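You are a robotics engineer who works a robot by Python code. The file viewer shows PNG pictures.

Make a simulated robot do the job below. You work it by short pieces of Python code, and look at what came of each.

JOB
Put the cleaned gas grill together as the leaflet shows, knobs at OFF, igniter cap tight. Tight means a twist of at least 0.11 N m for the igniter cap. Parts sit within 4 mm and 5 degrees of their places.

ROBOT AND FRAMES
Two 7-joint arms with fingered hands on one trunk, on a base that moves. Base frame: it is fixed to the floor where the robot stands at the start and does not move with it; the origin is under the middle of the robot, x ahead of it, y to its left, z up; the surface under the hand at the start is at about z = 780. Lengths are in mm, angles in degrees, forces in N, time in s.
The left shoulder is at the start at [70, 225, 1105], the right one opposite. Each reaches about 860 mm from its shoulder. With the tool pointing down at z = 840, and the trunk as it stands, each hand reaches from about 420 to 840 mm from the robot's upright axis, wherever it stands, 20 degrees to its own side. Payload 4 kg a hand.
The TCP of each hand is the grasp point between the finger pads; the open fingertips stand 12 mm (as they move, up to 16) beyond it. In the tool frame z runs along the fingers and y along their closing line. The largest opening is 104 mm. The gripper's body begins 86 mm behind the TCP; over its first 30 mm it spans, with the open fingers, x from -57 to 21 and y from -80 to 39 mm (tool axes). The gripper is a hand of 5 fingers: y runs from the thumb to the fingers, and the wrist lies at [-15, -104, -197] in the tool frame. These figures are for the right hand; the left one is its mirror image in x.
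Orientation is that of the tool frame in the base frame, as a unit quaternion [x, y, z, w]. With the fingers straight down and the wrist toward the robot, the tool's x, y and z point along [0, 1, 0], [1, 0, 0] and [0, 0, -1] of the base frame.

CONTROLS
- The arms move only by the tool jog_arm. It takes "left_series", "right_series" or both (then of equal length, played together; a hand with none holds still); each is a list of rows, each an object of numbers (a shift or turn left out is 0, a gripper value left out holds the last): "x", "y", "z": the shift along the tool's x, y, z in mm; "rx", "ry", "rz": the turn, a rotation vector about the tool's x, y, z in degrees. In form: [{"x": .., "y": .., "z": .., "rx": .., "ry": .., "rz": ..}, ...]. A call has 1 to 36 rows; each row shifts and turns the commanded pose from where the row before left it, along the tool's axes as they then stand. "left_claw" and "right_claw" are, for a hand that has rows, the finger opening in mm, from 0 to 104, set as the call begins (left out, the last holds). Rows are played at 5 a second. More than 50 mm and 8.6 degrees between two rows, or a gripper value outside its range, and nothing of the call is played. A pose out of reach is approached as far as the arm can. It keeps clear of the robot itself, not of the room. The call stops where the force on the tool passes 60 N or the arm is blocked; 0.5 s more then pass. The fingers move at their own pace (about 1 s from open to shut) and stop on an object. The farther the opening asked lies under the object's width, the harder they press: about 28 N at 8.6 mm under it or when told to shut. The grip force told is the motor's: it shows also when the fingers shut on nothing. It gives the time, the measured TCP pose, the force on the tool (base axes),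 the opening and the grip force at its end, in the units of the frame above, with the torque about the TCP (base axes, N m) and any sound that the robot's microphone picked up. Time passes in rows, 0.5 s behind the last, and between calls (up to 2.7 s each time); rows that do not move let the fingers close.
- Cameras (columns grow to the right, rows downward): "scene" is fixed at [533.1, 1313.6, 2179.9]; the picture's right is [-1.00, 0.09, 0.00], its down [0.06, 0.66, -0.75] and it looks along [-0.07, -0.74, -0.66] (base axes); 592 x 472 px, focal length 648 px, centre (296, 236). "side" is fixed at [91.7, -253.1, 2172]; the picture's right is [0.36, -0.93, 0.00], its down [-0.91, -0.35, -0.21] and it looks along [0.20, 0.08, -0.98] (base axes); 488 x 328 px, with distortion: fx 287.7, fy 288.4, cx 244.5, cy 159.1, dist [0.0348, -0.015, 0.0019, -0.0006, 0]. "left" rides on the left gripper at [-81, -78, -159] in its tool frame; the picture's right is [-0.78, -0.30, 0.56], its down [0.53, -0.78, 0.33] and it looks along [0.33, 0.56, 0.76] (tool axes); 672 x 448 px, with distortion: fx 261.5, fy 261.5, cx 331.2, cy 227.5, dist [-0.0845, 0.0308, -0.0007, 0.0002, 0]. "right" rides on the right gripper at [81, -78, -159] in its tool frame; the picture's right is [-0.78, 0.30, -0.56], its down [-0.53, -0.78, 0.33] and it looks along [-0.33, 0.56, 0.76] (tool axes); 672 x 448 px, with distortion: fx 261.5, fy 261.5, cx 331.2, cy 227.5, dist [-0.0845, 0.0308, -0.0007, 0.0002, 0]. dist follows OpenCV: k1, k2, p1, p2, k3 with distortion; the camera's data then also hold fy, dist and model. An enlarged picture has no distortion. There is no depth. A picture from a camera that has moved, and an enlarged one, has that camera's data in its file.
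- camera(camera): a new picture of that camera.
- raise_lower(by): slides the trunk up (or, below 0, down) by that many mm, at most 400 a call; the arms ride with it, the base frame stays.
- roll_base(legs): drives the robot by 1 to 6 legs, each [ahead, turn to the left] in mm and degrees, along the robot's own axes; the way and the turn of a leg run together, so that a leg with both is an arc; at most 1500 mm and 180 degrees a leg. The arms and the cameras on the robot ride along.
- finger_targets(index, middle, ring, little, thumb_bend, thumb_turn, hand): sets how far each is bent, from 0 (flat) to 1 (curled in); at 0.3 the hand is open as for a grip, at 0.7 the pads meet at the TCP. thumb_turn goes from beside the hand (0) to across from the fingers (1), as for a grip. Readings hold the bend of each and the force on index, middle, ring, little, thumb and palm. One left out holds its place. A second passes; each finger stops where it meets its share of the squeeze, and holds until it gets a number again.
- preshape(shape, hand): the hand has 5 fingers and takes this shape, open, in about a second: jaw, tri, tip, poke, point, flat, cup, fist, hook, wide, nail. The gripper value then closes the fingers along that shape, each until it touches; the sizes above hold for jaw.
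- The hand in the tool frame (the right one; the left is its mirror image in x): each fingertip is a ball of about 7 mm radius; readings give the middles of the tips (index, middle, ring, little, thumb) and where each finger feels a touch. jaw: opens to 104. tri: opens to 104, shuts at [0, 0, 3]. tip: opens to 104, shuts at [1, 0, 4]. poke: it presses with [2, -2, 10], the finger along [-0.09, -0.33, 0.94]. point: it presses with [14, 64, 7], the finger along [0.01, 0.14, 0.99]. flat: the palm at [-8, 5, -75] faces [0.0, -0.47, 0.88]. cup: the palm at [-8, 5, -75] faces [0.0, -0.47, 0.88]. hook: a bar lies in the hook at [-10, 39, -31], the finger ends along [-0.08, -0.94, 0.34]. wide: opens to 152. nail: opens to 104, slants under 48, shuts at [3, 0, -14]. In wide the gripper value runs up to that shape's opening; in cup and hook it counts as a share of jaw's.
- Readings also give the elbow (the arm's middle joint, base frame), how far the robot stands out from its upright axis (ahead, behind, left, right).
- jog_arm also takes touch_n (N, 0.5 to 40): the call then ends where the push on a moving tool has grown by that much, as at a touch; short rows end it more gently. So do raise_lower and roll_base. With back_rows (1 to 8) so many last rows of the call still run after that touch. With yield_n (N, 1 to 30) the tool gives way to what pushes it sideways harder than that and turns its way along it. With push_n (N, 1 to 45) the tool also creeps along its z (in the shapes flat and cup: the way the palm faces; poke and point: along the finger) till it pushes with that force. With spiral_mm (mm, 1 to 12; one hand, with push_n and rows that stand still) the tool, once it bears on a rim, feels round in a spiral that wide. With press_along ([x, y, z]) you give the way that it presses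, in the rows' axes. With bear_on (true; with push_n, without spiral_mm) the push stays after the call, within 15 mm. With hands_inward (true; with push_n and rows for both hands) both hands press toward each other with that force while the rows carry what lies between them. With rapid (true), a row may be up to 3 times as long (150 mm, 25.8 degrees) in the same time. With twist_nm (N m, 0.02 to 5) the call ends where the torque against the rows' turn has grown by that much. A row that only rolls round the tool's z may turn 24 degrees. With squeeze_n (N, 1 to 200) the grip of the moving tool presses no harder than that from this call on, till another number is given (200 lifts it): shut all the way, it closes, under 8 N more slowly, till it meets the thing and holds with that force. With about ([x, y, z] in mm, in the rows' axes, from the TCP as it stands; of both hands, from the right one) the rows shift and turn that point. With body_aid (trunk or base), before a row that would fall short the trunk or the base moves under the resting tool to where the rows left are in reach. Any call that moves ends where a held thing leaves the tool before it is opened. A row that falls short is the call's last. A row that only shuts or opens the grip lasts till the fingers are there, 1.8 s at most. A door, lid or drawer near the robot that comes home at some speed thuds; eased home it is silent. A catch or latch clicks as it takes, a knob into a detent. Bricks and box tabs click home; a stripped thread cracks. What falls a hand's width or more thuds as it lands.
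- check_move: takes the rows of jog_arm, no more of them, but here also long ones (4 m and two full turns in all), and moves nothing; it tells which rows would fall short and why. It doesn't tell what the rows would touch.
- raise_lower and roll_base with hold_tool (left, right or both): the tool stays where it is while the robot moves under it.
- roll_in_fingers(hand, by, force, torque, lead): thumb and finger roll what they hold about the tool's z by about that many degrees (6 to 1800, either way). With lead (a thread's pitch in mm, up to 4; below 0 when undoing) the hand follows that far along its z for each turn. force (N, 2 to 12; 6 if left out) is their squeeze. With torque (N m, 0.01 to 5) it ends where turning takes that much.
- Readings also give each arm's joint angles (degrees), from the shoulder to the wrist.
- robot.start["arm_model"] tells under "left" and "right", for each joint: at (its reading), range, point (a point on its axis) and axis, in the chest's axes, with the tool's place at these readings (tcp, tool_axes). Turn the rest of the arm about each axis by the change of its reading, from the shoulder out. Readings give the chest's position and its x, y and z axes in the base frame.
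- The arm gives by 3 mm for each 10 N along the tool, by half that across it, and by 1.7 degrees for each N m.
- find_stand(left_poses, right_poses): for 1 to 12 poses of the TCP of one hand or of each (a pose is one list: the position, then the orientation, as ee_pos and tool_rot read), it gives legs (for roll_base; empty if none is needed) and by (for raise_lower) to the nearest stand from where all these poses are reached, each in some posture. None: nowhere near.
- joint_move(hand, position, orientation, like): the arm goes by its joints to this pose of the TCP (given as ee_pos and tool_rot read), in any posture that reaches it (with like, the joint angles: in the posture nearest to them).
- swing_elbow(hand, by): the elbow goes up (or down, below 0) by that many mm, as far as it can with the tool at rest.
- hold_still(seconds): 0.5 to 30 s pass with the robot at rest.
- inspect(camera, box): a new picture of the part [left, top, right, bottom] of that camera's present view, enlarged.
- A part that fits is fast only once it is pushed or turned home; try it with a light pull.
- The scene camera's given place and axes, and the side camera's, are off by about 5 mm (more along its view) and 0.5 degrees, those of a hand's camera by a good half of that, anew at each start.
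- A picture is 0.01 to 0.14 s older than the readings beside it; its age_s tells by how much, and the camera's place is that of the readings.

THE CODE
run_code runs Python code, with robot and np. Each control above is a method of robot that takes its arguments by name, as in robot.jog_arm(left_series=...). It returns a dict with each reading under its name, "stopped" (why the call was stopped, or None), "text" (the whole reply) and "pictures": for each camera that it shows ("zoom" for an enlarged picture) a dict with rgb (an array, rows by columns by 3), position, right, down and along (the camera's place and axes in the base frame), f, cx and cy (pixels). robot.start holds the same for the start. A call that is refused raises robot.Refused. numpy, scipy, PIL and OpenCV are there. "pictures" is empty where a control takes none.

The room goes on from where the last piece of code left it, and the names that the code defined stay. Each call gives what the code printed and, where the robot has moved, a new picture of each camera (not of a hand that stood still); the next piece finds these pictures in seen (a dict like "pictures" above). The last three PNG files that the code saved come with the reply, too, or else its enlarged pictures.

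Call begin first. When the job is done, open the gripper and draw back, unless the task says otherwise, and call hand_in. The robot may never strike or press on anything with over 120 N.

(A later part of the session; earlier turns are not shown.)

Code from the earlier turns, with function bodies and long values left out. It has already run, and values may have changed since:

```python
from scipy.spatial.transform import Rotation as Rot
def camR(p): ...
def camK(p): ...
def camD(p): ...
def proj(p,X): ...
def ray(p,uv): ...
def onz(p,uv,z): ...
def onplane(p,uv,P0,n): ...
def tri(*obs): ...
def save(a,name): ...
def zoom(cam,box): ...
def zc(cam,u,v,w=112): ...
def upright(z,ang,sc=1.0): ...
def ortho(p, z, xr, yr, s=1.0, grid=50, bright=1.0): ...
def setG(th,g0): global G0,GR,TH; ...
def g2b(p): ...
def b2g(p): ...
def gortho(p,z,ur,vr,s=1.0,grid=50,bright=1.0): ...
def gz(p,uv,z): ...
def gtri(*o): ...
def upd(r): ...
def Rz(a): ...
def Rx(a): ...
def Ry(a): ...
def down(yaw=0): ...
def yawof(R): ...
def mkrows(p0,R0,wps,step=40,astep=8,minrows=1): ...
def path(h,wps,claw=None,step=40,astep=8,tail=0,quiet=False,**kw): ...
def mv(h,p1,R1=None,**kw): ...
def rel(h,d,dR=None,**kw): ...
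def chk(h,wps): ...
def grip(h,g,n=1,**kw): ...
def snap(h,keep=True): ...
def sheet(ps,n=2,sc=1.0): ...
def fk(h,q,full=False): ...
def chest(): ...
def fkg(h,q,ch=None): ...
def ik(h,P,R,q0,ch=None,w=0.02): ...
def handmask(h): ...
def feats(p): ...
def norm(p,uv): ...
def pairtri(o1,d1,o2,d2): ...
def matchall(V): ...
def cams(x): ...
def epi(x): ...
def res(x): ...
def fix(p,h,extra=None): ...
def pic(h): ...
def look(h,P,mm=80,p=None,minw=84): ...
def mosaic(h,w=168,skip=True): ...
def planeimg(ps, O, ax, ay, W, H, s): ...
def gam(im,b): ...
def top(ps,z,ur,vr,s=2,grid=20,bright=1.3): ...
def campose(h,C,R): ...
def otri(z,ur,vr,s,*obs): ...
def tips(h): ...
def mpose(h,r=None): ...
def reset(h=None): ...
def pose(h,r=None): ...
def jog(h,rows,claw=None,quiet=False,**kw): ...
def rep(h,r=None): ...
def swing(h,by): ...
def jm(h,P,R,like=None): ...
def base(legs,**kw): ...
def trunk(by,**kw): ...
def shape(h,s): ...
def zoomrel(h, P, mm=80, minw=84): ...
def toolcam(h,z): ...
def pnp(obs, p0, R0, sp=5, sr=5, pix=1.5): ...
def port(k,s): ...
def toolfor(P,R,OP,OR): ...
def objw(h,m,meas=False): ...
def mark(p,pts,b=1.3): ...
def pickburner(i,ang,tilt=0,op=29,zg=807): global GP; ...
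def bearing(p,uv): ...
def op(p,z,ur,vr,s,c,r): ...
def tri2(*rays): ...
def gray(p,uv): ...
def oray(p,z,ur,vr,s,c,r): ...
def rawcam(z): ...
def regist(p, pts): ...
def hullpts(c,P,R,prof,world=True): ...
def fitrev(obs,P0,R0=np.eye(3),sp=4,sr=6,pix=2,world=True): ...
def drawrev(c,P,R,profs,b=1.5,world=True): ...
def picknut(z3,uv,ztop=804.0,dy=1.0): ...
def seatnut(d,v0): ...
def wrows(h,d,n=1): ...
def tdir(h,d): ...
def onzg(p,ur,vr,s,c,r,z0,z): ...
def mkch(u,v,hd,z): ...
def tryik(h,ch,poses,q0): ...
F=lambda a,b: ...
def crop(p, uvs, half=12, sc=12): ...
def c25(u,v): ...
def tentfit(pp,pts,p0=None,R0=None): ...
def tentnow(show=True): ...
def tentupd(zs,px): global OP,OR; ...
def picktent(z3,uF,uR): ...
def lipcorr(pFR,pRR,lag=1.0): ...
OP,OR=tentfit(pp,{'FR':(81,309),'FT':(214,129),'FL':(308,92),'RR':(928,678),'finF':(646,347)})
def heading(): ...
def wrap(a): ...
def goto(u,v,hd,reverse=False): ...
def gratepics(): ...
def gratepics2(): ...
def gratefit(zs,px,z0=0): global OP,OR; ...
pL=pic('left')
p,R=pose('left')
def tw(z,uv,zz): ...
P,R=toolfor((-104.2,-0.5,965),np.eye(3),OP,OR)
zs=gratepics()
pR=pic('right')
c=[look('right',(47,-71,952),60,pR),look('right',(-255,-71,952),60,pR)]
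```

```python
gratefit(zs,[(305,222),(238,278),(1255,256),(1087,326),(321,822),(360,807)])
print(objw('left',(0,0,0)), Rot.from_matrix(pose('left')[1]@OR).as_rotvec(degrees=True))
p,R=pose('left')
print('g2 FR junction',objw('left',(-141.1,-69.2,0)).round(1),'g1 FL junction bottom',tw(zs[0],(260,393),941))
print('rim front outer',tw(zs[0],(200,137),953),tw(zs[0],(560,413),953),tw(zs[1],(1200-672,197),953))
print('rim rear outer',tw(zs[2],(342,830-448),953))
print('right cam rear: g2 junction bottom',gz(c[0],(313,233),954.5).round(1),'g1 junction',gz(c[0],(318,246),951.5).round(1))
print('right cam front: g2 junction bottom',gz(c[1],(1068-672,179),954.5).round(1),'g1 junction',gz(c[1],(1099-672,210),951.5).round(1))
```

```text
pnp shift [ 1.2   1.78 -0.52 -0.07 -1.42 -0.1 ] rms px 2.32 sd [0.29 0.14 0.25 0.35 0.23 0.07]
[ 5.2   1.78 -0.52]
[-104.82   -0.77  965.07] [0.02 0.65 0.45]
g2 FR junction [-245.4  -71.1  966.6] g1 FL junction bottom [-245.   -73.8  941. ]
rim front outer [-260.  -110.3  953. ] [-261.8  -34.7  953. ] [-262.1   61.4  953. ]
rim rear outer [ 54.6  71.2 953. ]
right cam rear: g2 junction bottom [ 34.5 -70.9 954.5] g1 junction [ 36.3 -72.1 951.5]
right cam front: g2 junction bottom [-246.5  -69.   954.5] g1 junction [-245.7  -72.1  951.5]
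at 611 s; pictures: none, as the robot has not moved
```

```python
r=rel('left',(0.8,0.8,0),tail=1)
r=rel('left',(0,0,-18),step=2,touch_n=8)
print(objw('left',(0,0,0)))
zs=gratepics()
pR=pic('right');c=[look('right',(47,-71,952),60,pR),look('right',(-255,-71,952),60,pR)]
save(gam(sheet(c),1.6),'b.png')
```

```text
left: p[-109.1    1.5  964.5] (d[ 0.3 -0.9  0. ]) yaw -89.7 z[ 0.01  0.   -1.  ] F[ -0.9  -0.5 -10.1] T[0.04 0.08 0.01] gap 82.3 grip 27.9 ff[13.3, 8.7, 4.3, 0.0, 26.2, 0.0] elb[-260.  370. 1160.] j[ 86  17 -87  80 104 -58 -33]  | stops so far: 1
left: p[-108.9    0.5  951.7] (d[0. 0. 0.]) yaw -89.4 z[ 0.02  0.   -1.  ] F[ 1.5 -0.5 -1.9] T[-0.01  0.02 -0.09] gap 82.2 grip 27.7 ff[13.0, 8.8, 4.6, 0.0, 25.8, 0.0] elb[-262.  374. 1151.] j[ 84  17 -87  80 103 -57 -33]  | stops so far: 1
[-103.69   -1.19  952.32]
at 614 s; pictures: scene, left, side, a.png, b.png
```

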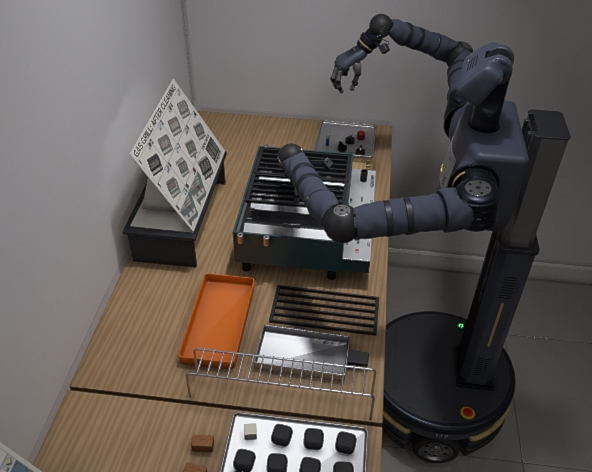

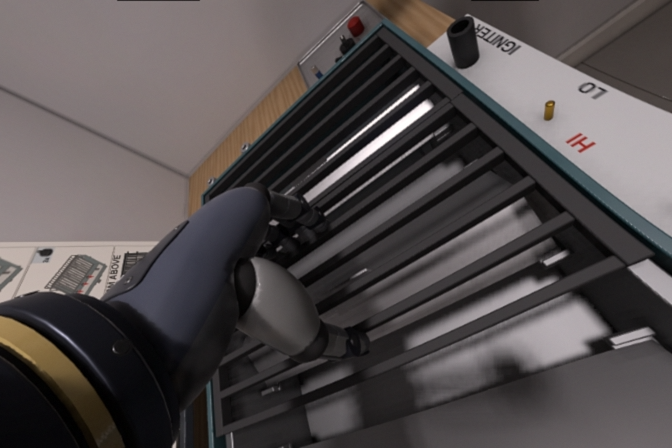

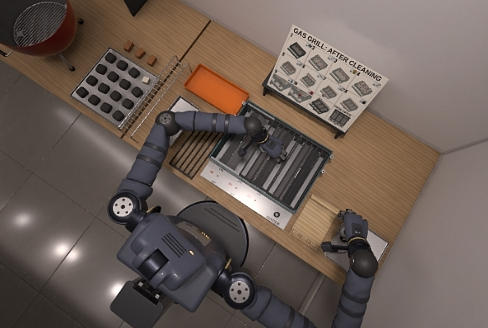

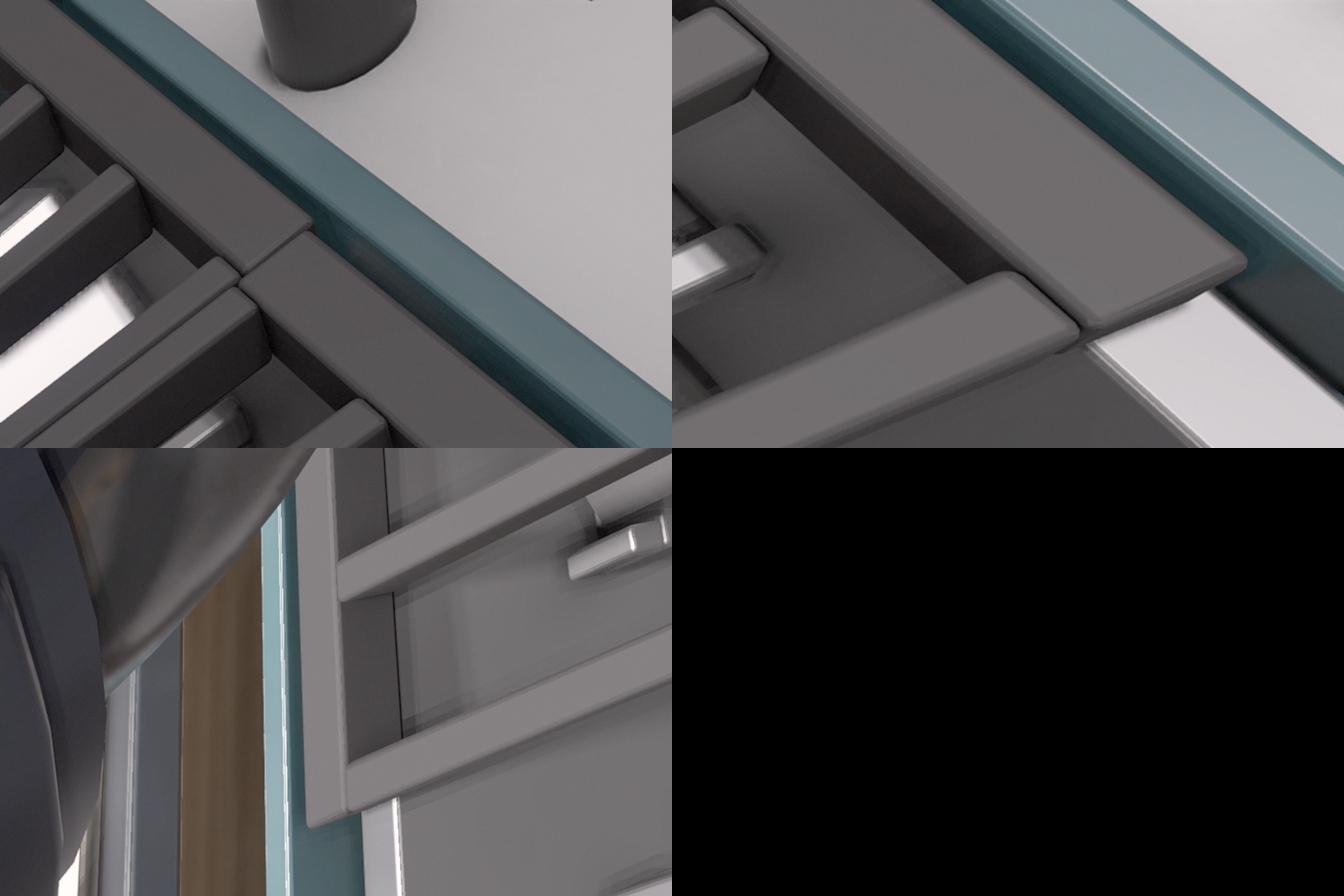

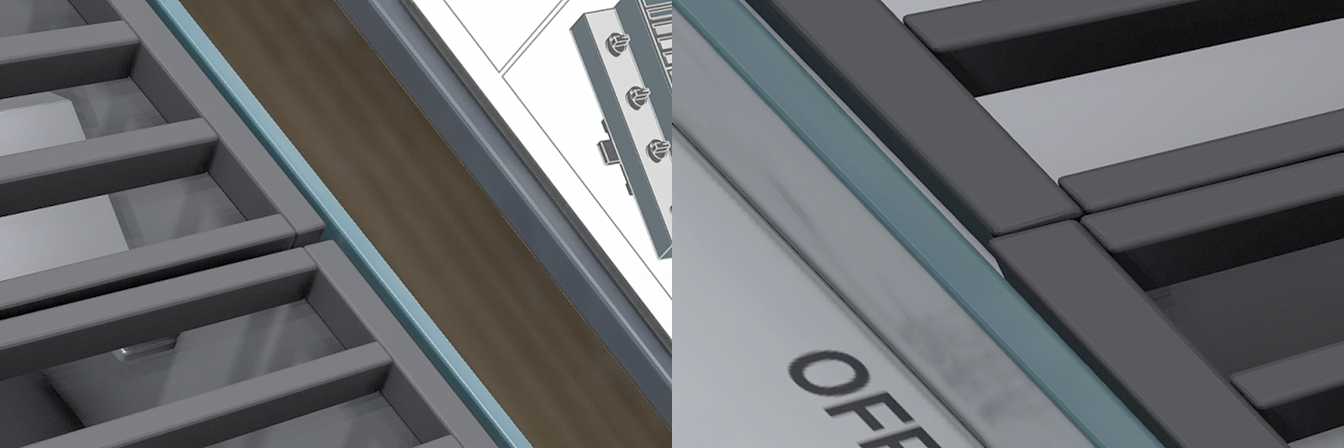

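```python
r=rel('left',(0,0,3),step=1.5)
r=rel('left',(-0.2,0.3,0),Rz(-0.9),astep=0.3,tail=1)
r=rel('left',(0,0,-6),step=1,touch_n=8)
print(objw('left',(0,0,0)))
pR=pic('right');c=[look('right',(47,-71,952),60,pR),look('right',(-255,-71,952),60,pR)]
save(gam(sheet(c),1.6),'b.png')
```

```text
left: p[-109.     0.6  953.2] (d[-0.1  0.1 -1.5]) yaw -89.4 z[ 0.02  0.   -1.  ] F[ 0.6 -0.2 -3.7] T[-0.07 -0.01 -0.06] gap 82.2 grip 27.4 ff[13.2, 9.2, 4.6, 0.1, 25.8, 0.1] elb[-262.  374. 1151.] j[ 84  17 -87  80 103 -57 -33]  | stops so far: 1
left: p[-108.6    1.1  952.8] (d[ 1.1  0.4 -0.8]) yaw -90.4 z[ 0.01  0.   -1.  ] F[ 0.4  1.8 -4.8] T[-0.02  0.03  0.07] gap 82.1 grip 27.6 ff[13.2, 8.2, 3.6, 0.0, 26.2, 0.0] elb[-258.  368. 1150.] j[ 84  17 -87  79 103 -58 -34]  | stops so far: 1
left: p[-107.3    1.8  951.7] (d[0. 0. 0.]) yaw -90.3 z[ 0.02  0.   -1.  ] F[-0.9 -0.4 -4.2] T[ 0.06 -0.02  0.05] gap 80.5 grip 27.3 ff[12.6, 9.2, 4.2, 0.0, 27.2, 0.0] elb[-259.  371. 1149.] j[ 84  17 -87  80 103 -58 -34] | STOP: stopped in row 6 (left hand): the force on the tool changed by as much as was asked; the commanded pose now lies on the row's line, as far along as the tool got | stops so far: 1 ; stopped in row 6 (left hand): the force on the tool changed by as much as was asked; the commanded pose now lies on the row's line, as far along as the tool got
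[-102.14   -0.    952.3 ]
at 617 s; pictures: scene, side, b.png
```

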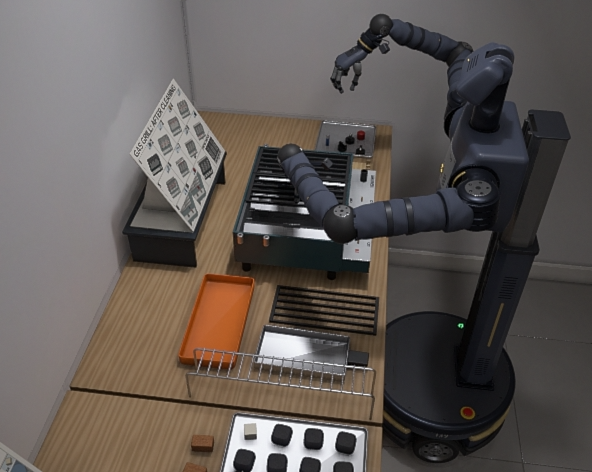

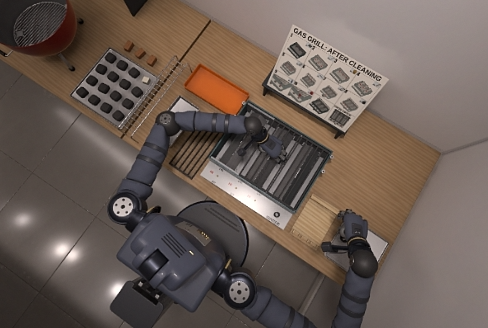

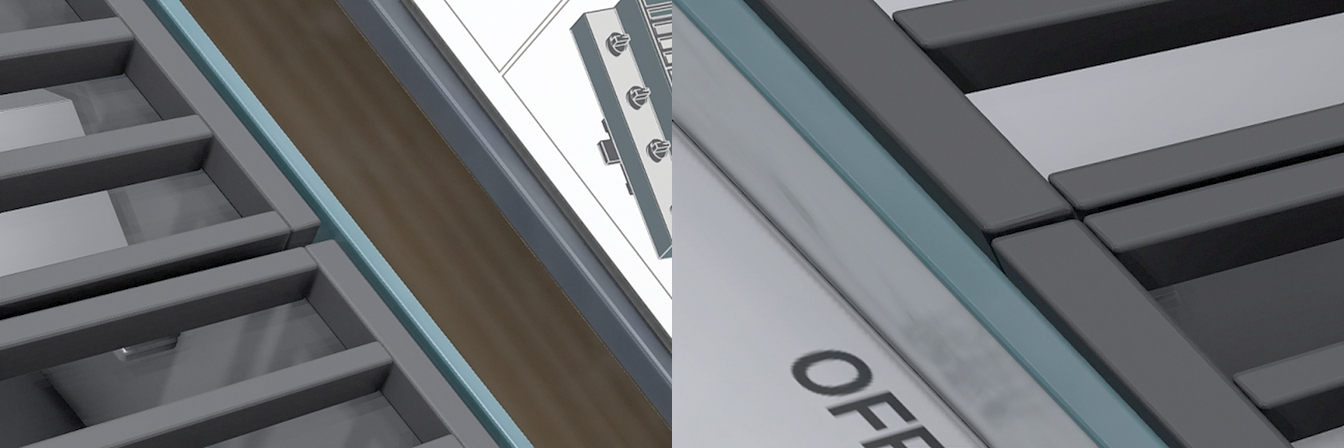

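```python
print('rear: g2',gz(c[0],(291,231),951.5).round(1),'g1',gz(c[0],(305,248),951.5).round(1))
print('front: g2',gz(c[1],(1074-672,209),951.5).round(1),'g1',gz(c[1],(1079-672,219),951.5).round(1))
c2=[look('right',(47,-212,952),70,pR),look('right',(-255,-212,952),70,pR)]
save(np.hstack([top([c[0]],951.5,(15,65),(-100,-45),8,10),top([c2[0]],951.5,(15,65),(-240,-185),8,10)]),'a.png')
save(np.hstack([top([c[1]],951.5,(-270,-220),(-100,-45),8,10),top([c2[1]],951.5,(-270,-220),(-240,-185),8,10)]),'b.png')
```

```text
rear: g2 [ 34.3 -67.4 951.5] g1 [ 34.5 -72.2 951.5]
front: g2 [-247.2  -70.7  951.5] g1 [-247.6  -72.2  951.5]
at 617 s; pictures: a.png, b.png
```

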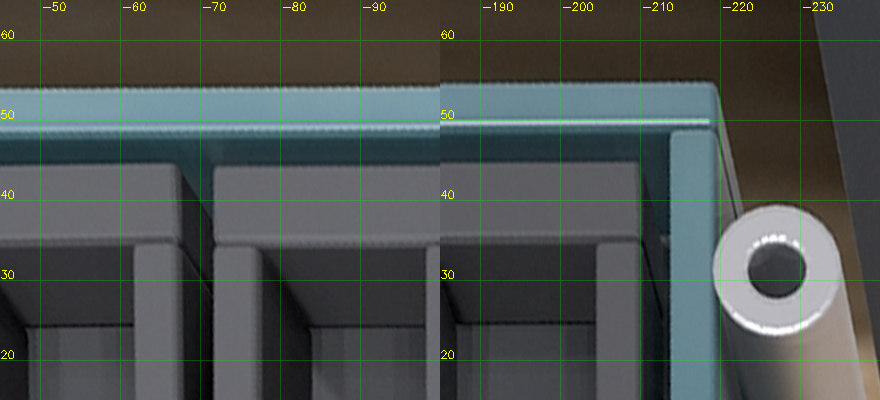

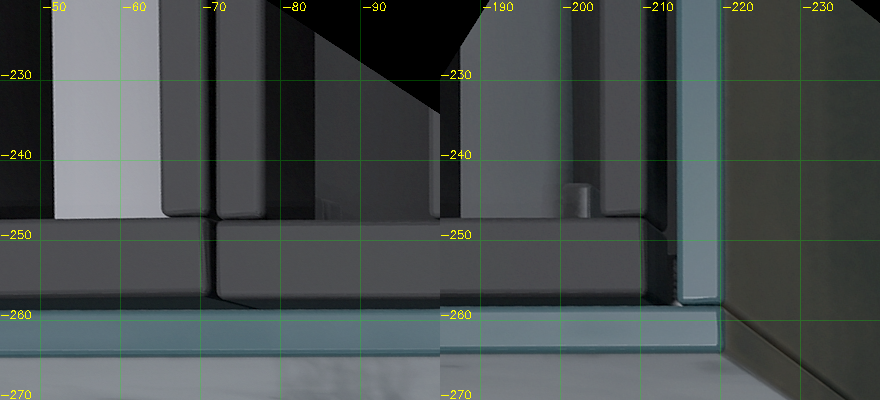

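```python
r=rel('left',(0,0,-1.5),tail=1)
r=grip('left',92,n=4)
r=rel('left',(0,0,40),step=10)
if not r['stopped']:
    r=mv('left',(-229,324.9,1000),down(-90.7),step=35)
    r=mv('left',(-229,324.9,812),down(-90.7),step=30,tail=2)
    zs=gratepics2()
```

```text
left: p[-107.4    1.8  950.9] (d[-0.1  0.   0.7]) yaw -90.3 z[ 0.02  0.   -1.  ] F[ 0.1  0.6 -3.6] T[ 0.06 -0.04  0.1 ] gap 80.5 grip 27.8 ff[12.8, 9.3, 4.4, 0.0, 27.0, 0.1] elb[-260.  371. 1149.] j[ 84  17 -87  80 103 -58 -34]  | stops so far: 1
left: p[-107.6    1.8  950.8] (d[-0.3 -0.  -0.3]) yaw -90.3 z[ 0.02 -0.   -1.  ] F[-0.1 -0.2  1.1] T[-0.03  0.   -0.02] gap 93.9 grip 0.0 ff[0.3, 0.1, 0.1, 0.0, 0.0, 0.0] elb[-260.  372. 1150.] j[ 84  17 -87  79 103 -58 -34]  | stops so far: 1
left: p[-108.     2.1  990.2] (d[-1.1  0.8 -1.4]) yaw -90.3 z[ 0.02 -0.   -1.  ] F[ 0.3 -0.3 -1.1] T[0. 0. 0.] gap 93.9 grip 0.0 ff[0.1, 0.1, 0.0, 0.0, 0.0, 0.1] elb[-259.  371. 1166.] j[ 87  17 -84  80 104 -61 -33]  | stops so far: 1
left: p[-228.   325.6  999.7] (d[ 0.6  0.5 -0.2]) yaw -90.8 z[-0.    0.01 -1.  ] F[-0.5  0.5  0.6] T[-0.01 -0.02  0.02] gap 93.9 grip 0.1 ff[0.1, 0.0, 0.1, 0.0, 0.1, 0.1] elb[-466.  604. 1167.] j[ 80  73 -76 111 119 -74 -56]  | stops so far: 1
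left: p[-229.5  324.3  812.5] (d[-0.5 -0.5  0.4]) yaw -90.8 z[-0. -0. -1.] F[0. 0. 0.] T[-0.01 -0.   -0.03] gap 93.9 grip 0.2 ff[0.0, 0.0, 0.0, 0.0, 0.0, 0.1] elb[-454.  592. 1115.] j[ 63  68 -88 104 112 -53 -71]  | stops so far: 1
at 626 s; pictures: scene, left, side, a.png
```

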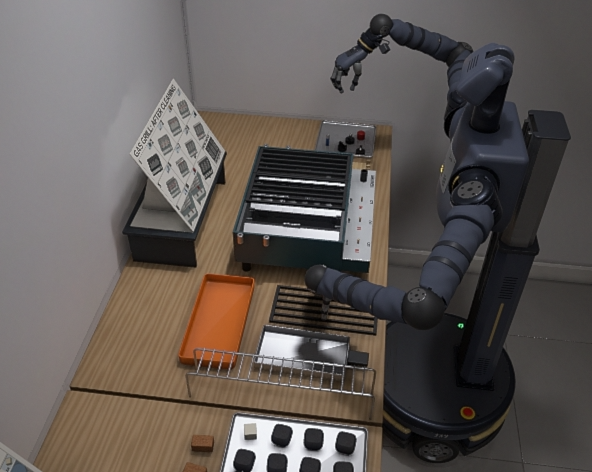

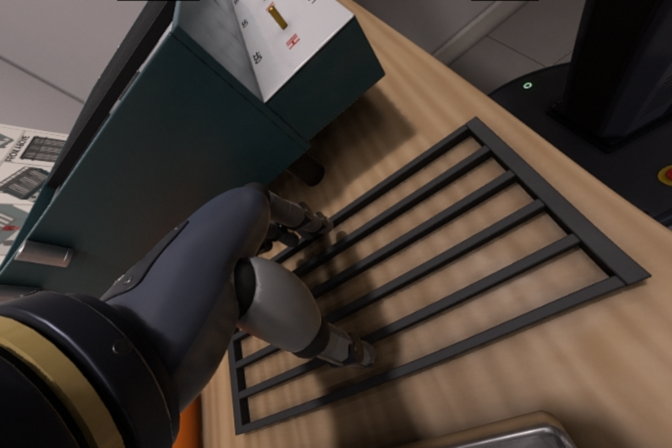

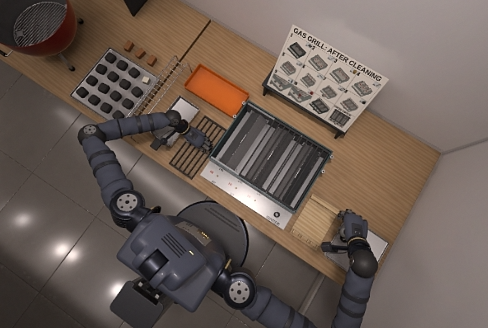

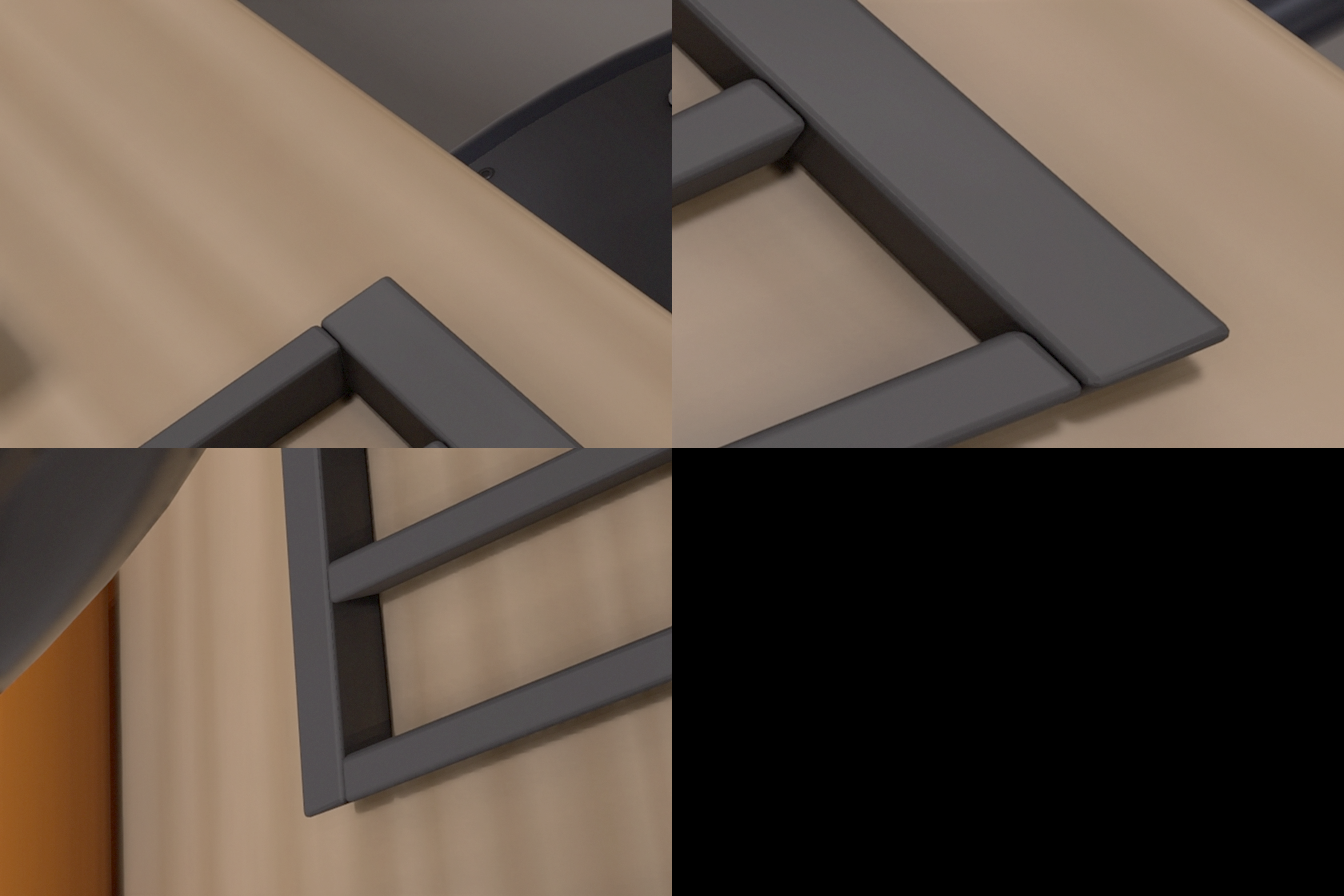

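```python
gratefit(zs,[(388,277),(321,323),(1229,332),(1083,388),(306,817),(346,802)],20)
C=objw('left',(0,0,0));yw=Rot.from_matrix(pose('left')[1]@OR).as_rotvec(degrees=True);print(C,yw)
mv('left',(C[0]-4.5,C[1],806),down(-90+yw[2]))
r=mv('left',(C[0]-4.5,C[1],789),down(-90+yw[2]),step=1.5,touch_n=3)
tips('left')
```

```text
pnp shift [-1.34 -3.15 -0.58 -0.16  0.37  0.51] rms px 1.72 sd [0.29 0.16 0.29 0.37 0.24 0.06]
[ 2.66 -3.15 19.42]
[-226.87  327.44  793.04] [-0.18 -0.25 -1.27]
left: p[-231.3  327.5  805.7] (d[ 0.1  0.  -0.6]) yaw -91.3 z[-0.  0. -1.] F[ 0.8 -0.1  0.7] T[-0.04  0.04  0.  ] gap 93.9 grip 0.1 ff[0.1, 0.0, 0.1, 0.1, 0.0, 0.1] elb[-453.  592. 1118.] j[ 62  68 -88 103 112 -52 -73]  | stops so far: 1
left: p[-231.7  327.4  792.3] (d[0. 0. 0.]) yaw -91.3 z[-0.  0. -1.] F[-0.4 -0.3  0.8] T[-0.02  0.02  0.03] gap 93.2 grip 0.0 ff[0.4, 0.5, 0.1, 0.1, 0.0, 0.0] elb[-451.  590. 1117.] j[ 62  67 -90 101 112 -51 -75] | STOP: stopped in row 12 (left hand): the force on the tool changed by as much as was asked; the commanded pose now lies on the row's line, as far along as the tool got | stops so far: 1 ; stopped in row 12 (left hand): the force on the tool changed by as much as was asked; the commanded pose now lies on the row's line, as far along as the tool got
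tips tool [[-6.3, 51.3, 5.6], [10.4, 52.7, 3.3], [27.9, 53.9, 1.4], [43.4, 51.8, -15.6], [-0.1, -53.9, 3.5]]
tips world [[-239.2, 276.3, 786.6], [-222.5, 274.5, 788.9], [-205.1, 272.9, 790.7], [-189.5, 274.6, 807.7], [-230.6, 381.3, 788.9]]
at 630 s; pictures: scene, left, side
```

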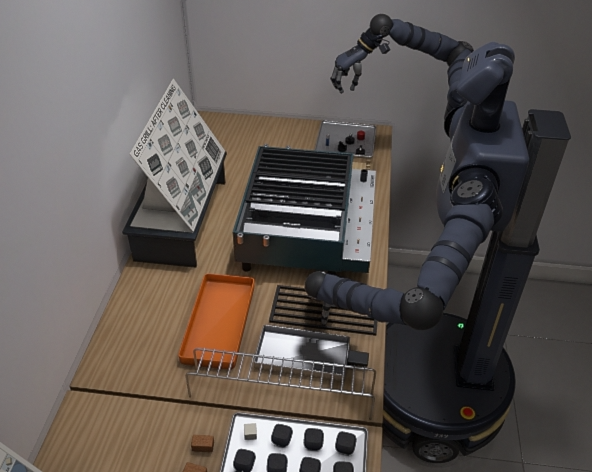

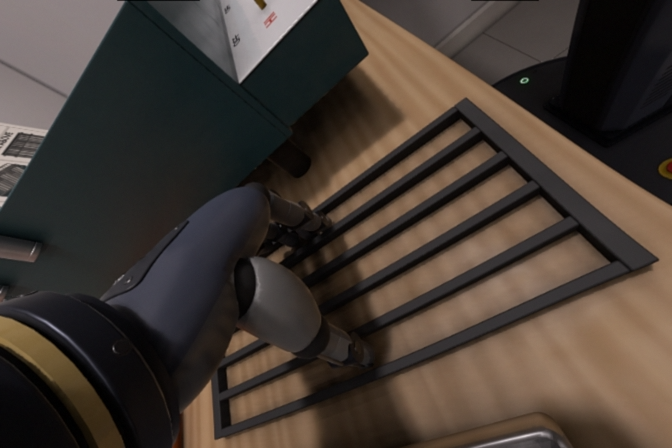

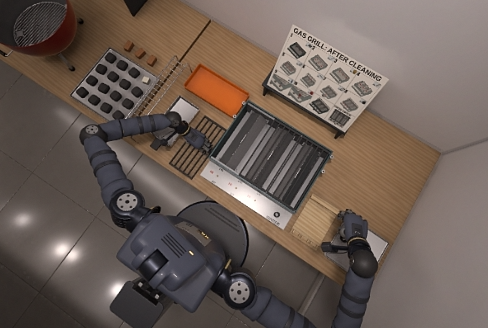

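```python
r=grip('left',0,n=6,squeeze_n=24)
r=grip('left',0,n=3,squeeze_n=30)
tips('left')
if 78<r['left_finger_gap']<86:
    r=rel('left',(0,0,20),step=5,tail=3)
    zs=gratepics()
```

```text
left: p[-231.8  327.6  792.4] (d[-0.   0.1  0. ]) yaw -91.3 z[-0.  0. -1.] F[ 0.1 -1.2  0.2] T[-0.06  0.03 -0.09] gap 80.8 grip 24.4 ff[13.9, 7.6, 3.5, 0.0, 24.3, 0.0] elb[-451.  590. 1117.] j[ 62  67 -90 101 112 -51 -75]  | stops so far: 1
left: p[-231.8  327.6  792.3] (d[-0.1  0.1 -0. ]) yaw -91.4 z[-0.  0. -1.] F[-0.6 -1.   1. ] T[-0.05 -0.05 -0.08] gap 78.2 grip 27.7 ff[15.3, 8.4, 4.1, 0.1, 26.9, 0.0] elb[-451.  590. 1117.] j[ 62  67 -89 101 113 -51 -75]  | stops so far: 1
tips tool [[-5.7, 45.6, 3.5], [10.9, 46.7, 4.6], [27.2, 47.4, -0.1], [43.6, 42.7, -11.6], [0.1, -47.3, 3.2]]
tips world [[-238.6, 282.2, 788.8], [-222.0, 280.7, 787.7], [-205.8, 279.6, 792.3], [-189.2, 283.9, 803.8], [-230.6, 374.9, 789.2]]
left: p[-231.7  327.2  811.9] (d[ 0.4 -1.  -1.1]) yaw -91.3 z[-0.  0. -1.] F[ -0.5  -0.5 -10.6] T[-0.02 -0.04  0.03] gap 79.8 grip 28.5 ff[16.1, 9.2, 3.7, 0.0, 27.0, 0.0] elb[-457.  592. 1119.] j[ 63  69 -88 104 112 -52 -72]  | stops so far: 1
at 635 s; pictures: scene, left, side, a.png
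```

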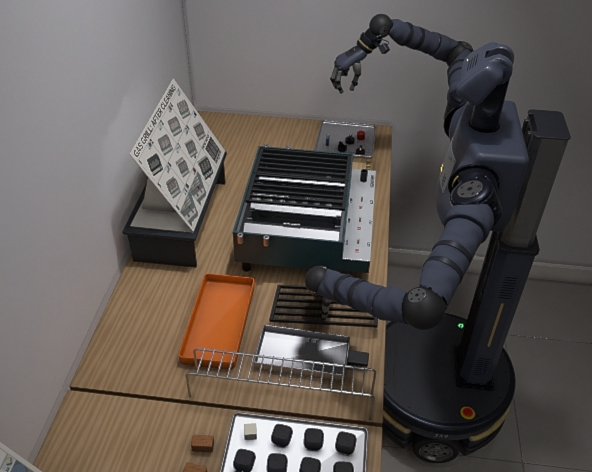

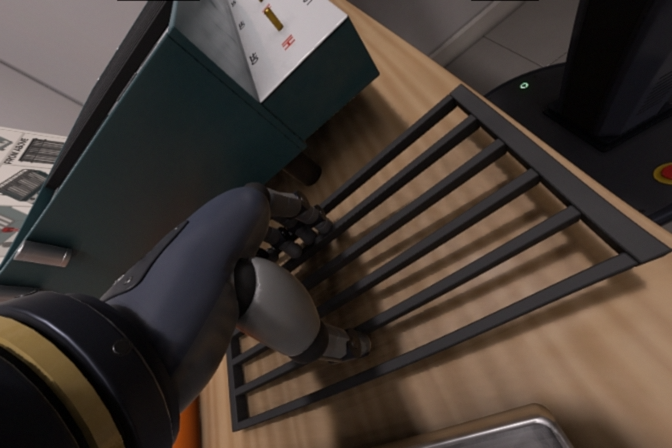

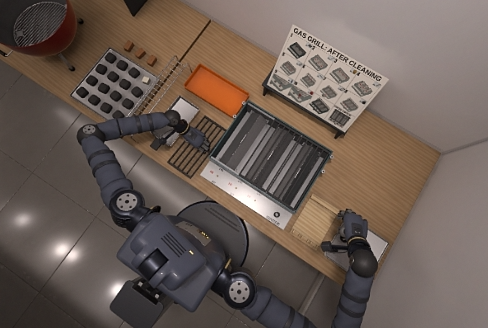

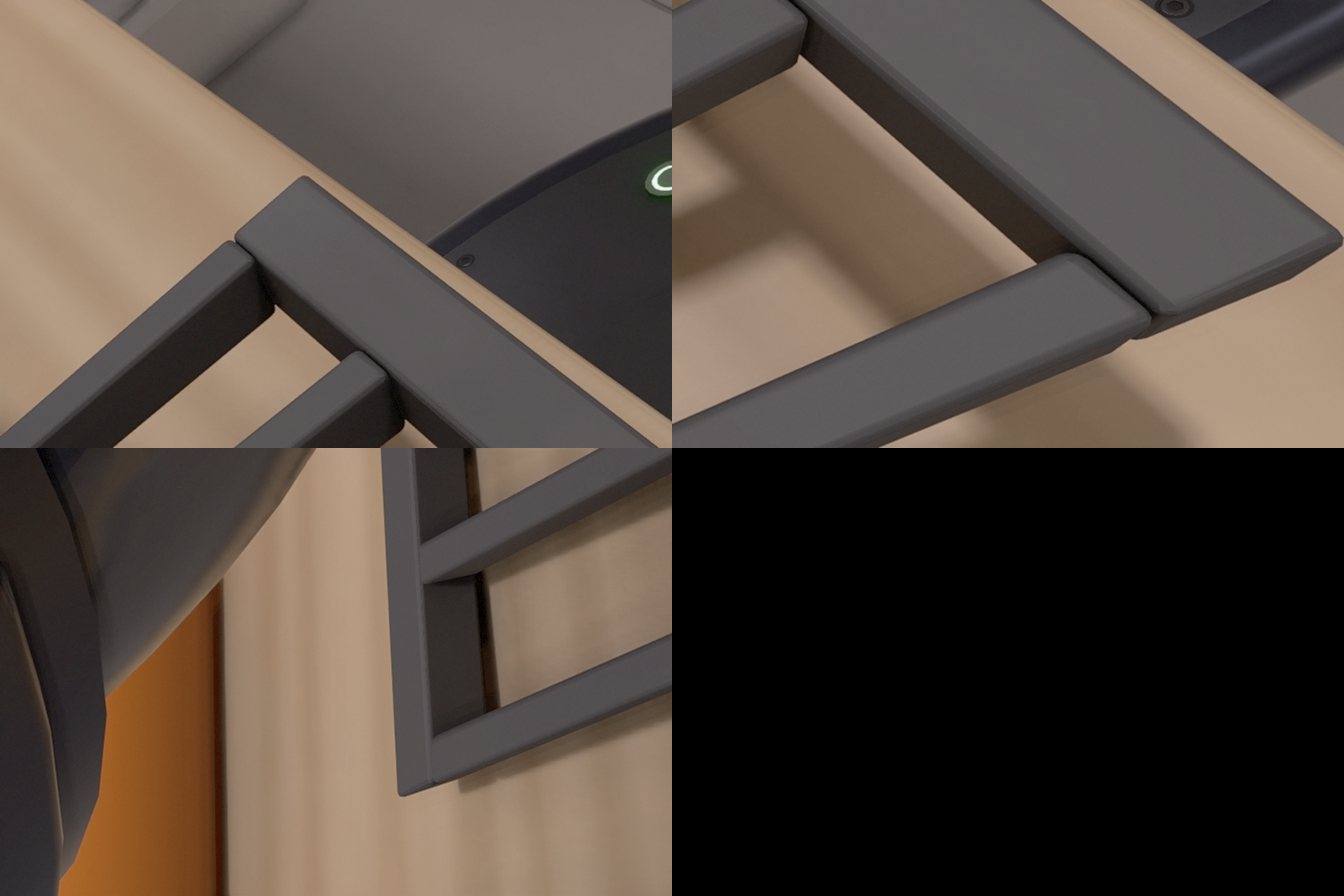

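```python
gratefit(zs,[(304,175),(234,238),(1342,239),(1152,315),(400,796),(435,783)])
r=rel('left',(0,0,-21),step=2,touch_n=11)
r=grip('left',92,n=4)
r=rel('left',(0,0,20),step=10,tail=2)
zs=gratepics2()
```

```text
pnp shift [ 0.61  0.96  1.85  0.86 -5.95  0.2 ] rms px 2.55 sd [0.26 0.14 0.25 0.41 0.25 0.08]
[4.61 0.96 1.85]
left: p[-233.7  326.   802. ] (d[0. 0. 0.]) yaw -91.2 z[ 0.   -0.01 -1.  ] F[-1.  -0.9  1.5] T[ 0.02 -0.02 -0.01] gap 21.1 grip 0.1 ff[0.0, 0.0, 0.0, 0.1, 2.2, 0.0] elb[-453.  591. 1114.] j[ 62  68 -88 103 112 -52 -74] | STOP: stopped in row 9 (left hand): the held thing left the tool; the commanded pose is now the measured one | stops so far: 1 ; stopped in row 9 (left hand): the held thing left the tool; the commanded pose is now the measured one
left: p[-232.9  325.9  802.2] (d[ 0.8 -0.1  0.1]) yaw -91.2 z[ 0.   -0.01 -1.  ] F[-0.1 -0.5 -0.1] T[ 0.01 -0.02  0.  ] gap 90.7 grip 0.2 ff[0.1, 0.0, 0.0, 0.0, 0.1, 0.1] elb[-453.  591. 1114.] j[ 62  68 -88 103 112 -52 -74]  | stops so far: 1
left: p[-232.3  326.1  821.9] (d[ 1.1  0.4 -0.5]) yaw -91.2 z[ 0.   -0.01 -1.  ] F[ 1.3 -0.1 -0.1] T[ 0.02 -0.04 -0.01] gap 90.7 grip 0.2 ff[0.0, 0.0, 0.1, 0.0, 0.0, 0.0] elb[-459.  594. 1122.] j[ 63  69 -87 104 112 -54 -72]  | stops so far: 1
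at 640 s; pictures: scene, left, side, a.png
```

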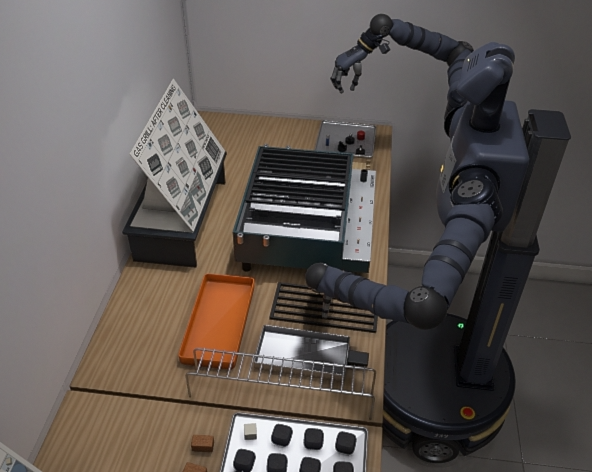

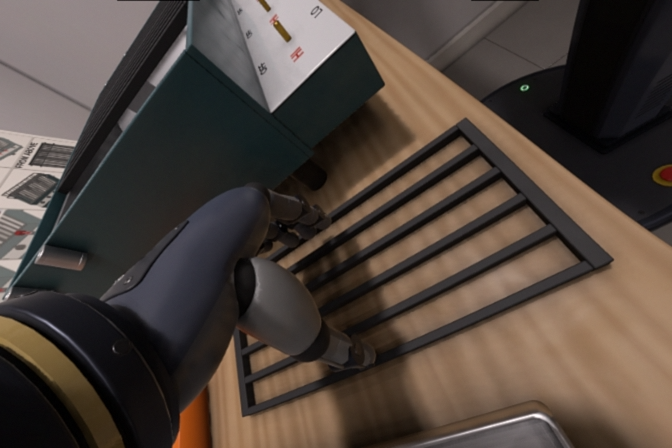

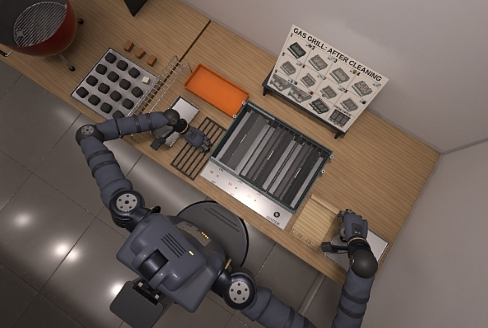

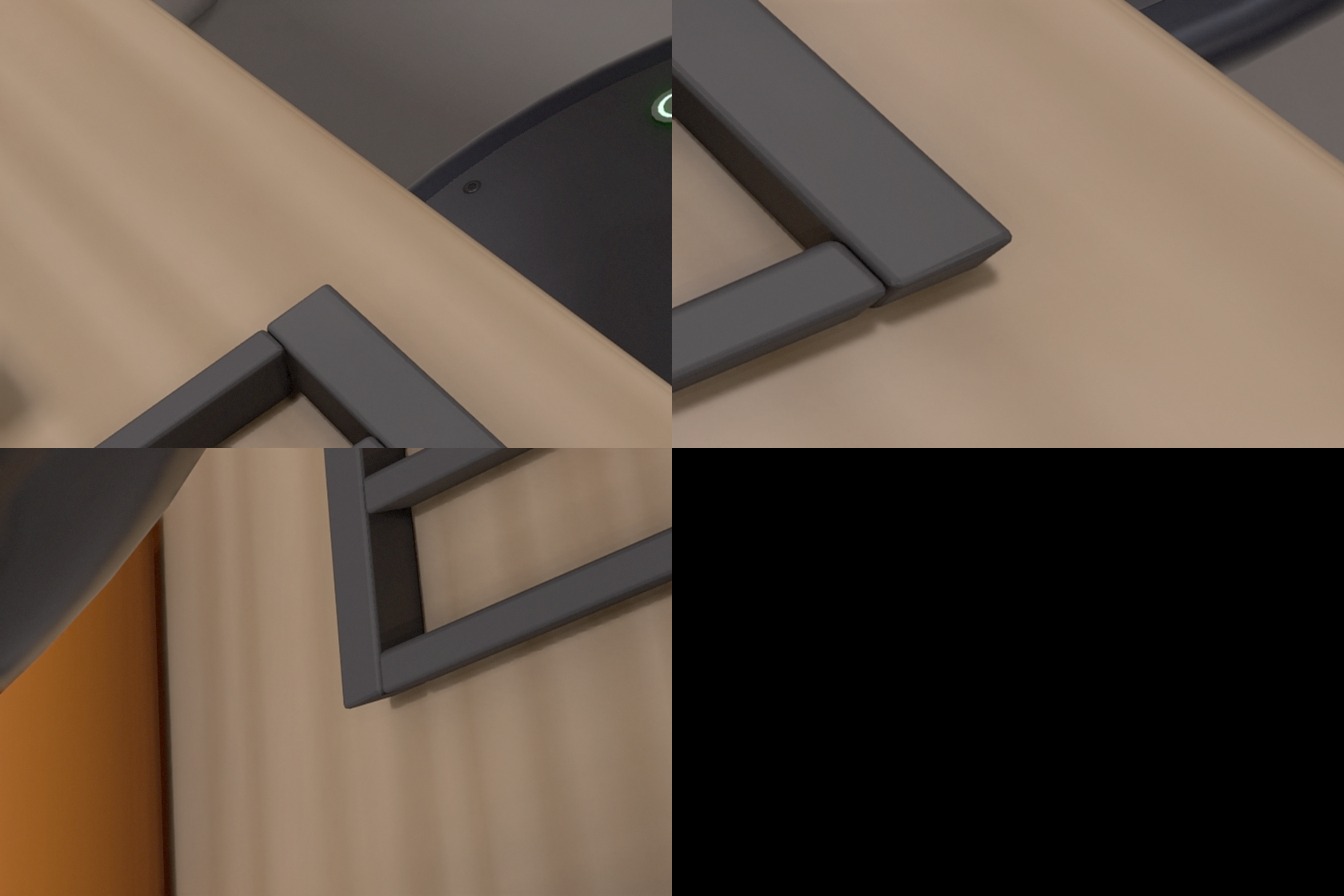

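```python
gratefit(zs,[(328,284),(268,330),(1012,238),(888,287),(346,708),(383,696)],30)
C=objw('left',(0,0,0));yw=Rot.from_matrix(pose('left')[1]@OR).as_rotvec(degrees=True);print(C,yw)
Rg=Rz(yw[2])@Ry(5.5)@Rx(-1.2)@down(-90)
T=np.array([[-5.5,47.7,5.2],[11.2,47.8,4.1],[26.8,48.2,0.5],[43.6,42.7,-11.6],[0.2,-46.1,2.8]])
print((T@Rg.T).round(1))
```

```text
pnp shift [ 0.66  9.39 -0.37 -0.1   0.22  0.44] rms px 1.82 sd [0.37 0.17 0.32 0.51 0.35 0.08]
[ 4.66  9.39 29.63]
[-227.79  316.49  792.3 ] [-0.37 -0.25 -1.61]
[[ -7.2 -47.6  -3.7]
 [  9.5 -48.2  -4.2]
 [ 25.4 -48.9  -2.1]
 [ 43.4 -43.7   8.3]
 [  1.1  46.   -3.8]]
at 640 s; pictures: none, as the robot has not moved
```

```python
Rg=Rz(yw[2])@Ry(6)@Rx(-1.2)@down(-90)
mv('left',(C[0]-3,C[1],812),Rg)
mv('left',(C[0]-3,C[1],797),Rg,step=5,touch_n=4)
r=mv('left',(C[0]-3,C[1],787),Rg,step=1,touch_n=4)
tips('left')
r=grip('left',0,n=6,squeeze_n=20)
tips('left')
r=grip('left',0,n=3,squeeze_n=28)
tips('left')
```

```text
left: p[-230.5  316.8  811.8] (d[ 0.7  0.9 -0.4]) yaw -91.5 z[-0.1  -0.02 -0.99] F[ 0.1 -0.2  0.4] T[-0.03 -0.02 -0.01] gap 90.7 grip 0.0 ff[0.1, 0.0, 0.1, 0.0, 0.0, 0.0] elb[-436.  582. 1111.] j[ 63  65 -87  98 116 -58 -72]  | stops so far: 1
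left: p[-231.1  316.4  797.3] (d[-1.  -0.3  1. ]) yaw -91.5 z[-0.1  -0.02 -0.99] F[-0.3  0.5  0.2] T[0.02 0.01 0.01] gap 90.7 grip 0.0 ff[0.0, 0.1, 0.2, 0.0, 0.1, 0.1] elb[-436.  578. 1106.] j[ 61  64 -87  98 115 -57 -73]  | stops so far: 1
left: p[-230.8  316.   791.8] (d[0. 0. 0.]) yaw -91.6 z[-0.1  -0.01 -0.99] F[0.5 0.3 2.2] T[-0.07 -0.    0.  ] gap 90.7 grip 0.0 ff[0.1, 1.5, 0.0, 0.0, 0.0, 0.0] elb[-436.  580. 1103.] j[ 61  63 -87  97 115 -57 -73] | STOP: stopped in row 9 (left hand): the force on the tool changed by as much as was asked; the commanded pose now lies on the row's line, as far along as the tool got | stops so far: 1 ; stopped in row 9 (left hand): the force on the tool changed by as much as was asked; the commanded pose now lies on the row's line, as far along as the tool got
tips tool [[-6.3, 52.4, 4.4], [10.7, 52.7, 3.9], [26.6, 54.3, 1.3], [42.6, 51.8, -17.2], [0.1, -54.0, 2.2]]
tips world [[-239.0, 263.8, 789.0], [-222.1, 263.0, 787.8], [-206.0, 261.0, 788.8], [-188.1, 263.3, 805.5], [-229.4, 370.0, 788.6]]
left: p[-230.8  316.2  791.7] (d[ 0.1  0.2 -0. ]) yaw -91.7 z[-0.1  -0.01 -0.99] F[-0.3  0.4  0.8] T[-0.12 -0.04 -0.06] gap 82.1 grip 19.4 ff[8.5, 7.2, 3.4, 0.1, 18.3, 0.0] elb[-436.  580. 1103.] j[ 61  63 -87  97 115 -57 -74]  | stops so far: 1
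tips tool [[-5.6, 46.7, 3.8], [10.5, 47.6, 4.6], [27.8, 47.1, 2.1], [42.1, 44.6, -13.1], [0.4, -47.8, 3.6]]
tips world [[-238.1, 269.7, 789.4], [-222.2, 268.2, 787.0], [-204.8, 268.2, 787.7], [-188.9, 270.5, 801.3], [-229.3, 363.9, 787.2]]
left: p[-230.8  316.3  791.7] (d[-0.1  0.1 -0.1]) yaw -91.8 z[-0.1  -0.01 -0.99] F[-0.4 -0.1  1.1] T[-0.05 -0.02 -0.14] gap 81.8 grip 28.2 ff[13.4, 9.4, 4.4, 0.1, 26.4, 0.1] elb[-436.  580. 1103.] j[ 61  63 -87  97 115 -57 -74]  | stops so far: 1
tips tool [[-6.0, 46.2, 4.1], [10.9, 47.4, 3.0], [27.3, 47.4, 0.2], [42.1, 44.6, -13.1], [0.4, -47.8, 3.6]]
tips world [[-238.7, 270.3, 789.1], [-221.8, 268.5, 788.5], [-205.2, 268.0, 789.6], [-189.0, 270.5, 801.2], [-229.3, 364.0, 787.2]]
at 648 s; pictures: scene, left, side
```

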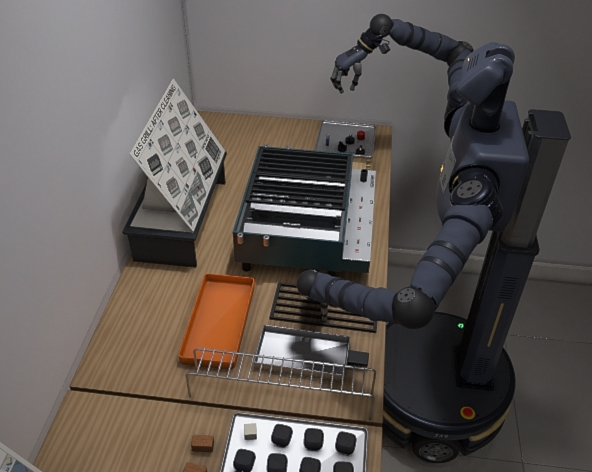

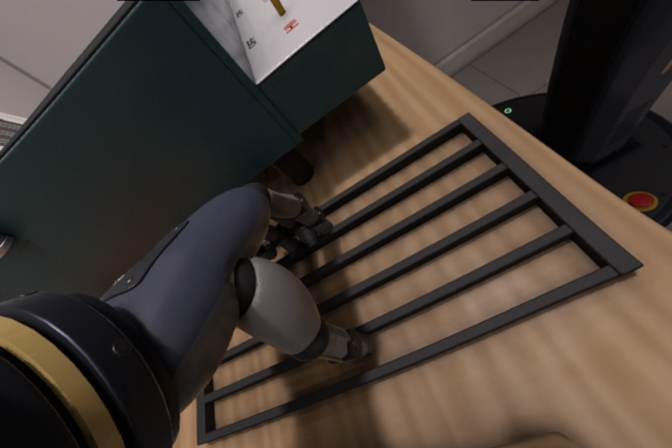

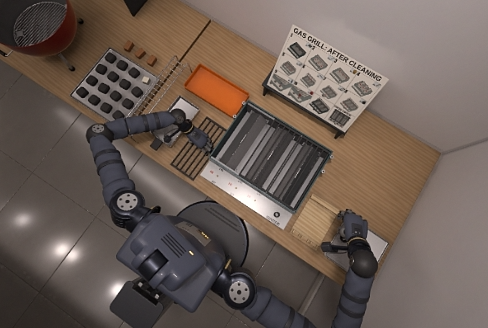

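```python
BX3=([410,70,522,145],[560,220,672,295],[155,373,267,448])
def gp3():
    return [zoom('left',b) for b in BX3]
za=gp3()
r=rel('left',(0,0,8),step=2,tail=3)
zb=gp3()
r=upd(robot.hold_still(seconds=10));rep('left',r)
zc_=gp3()
save(gam(sheet(za+zb+zc_,3,0.667),1.6),'a.png')
save(gam(sheet(zc_),1.6),'b.png')
```

```text
left: p[-230.6  316.8  799. ] (d[ 0.5  1.3 -2. ]) yaw -91.7 z[-0.1  -0.01 -0.99] F[  0.1   0.3 -11. ] T[-0.01  0.04  0.  ] gap 82.5 grip 28.5 ff[13.7, 8.1, 4.5, 0.0, 26.2, 0.1] elb[-435.  579. 1105.] j[ 61  64 -87  97 115 -57 -73]  | stops so far: 1
left: p[-230.6  316.8  799. ] (d[ 0.5  1.2 -2.2]) yaw -91.7 z[-0.1  -0.01 -0.99] F[-0.4 -0.9 -9.6] T[-0.04  0.04  0.01] gap 82.2 grip 27.7 ff[13.0, 8.3, 4.9, 0.0, 26.2, 0.0] elb[-435.  579. 1105.] j[ 61  64 -87  97 115 -57 -73]  | stops so far: 1
at 659 s; pictures: scene, left, side, a.png, b.png
```

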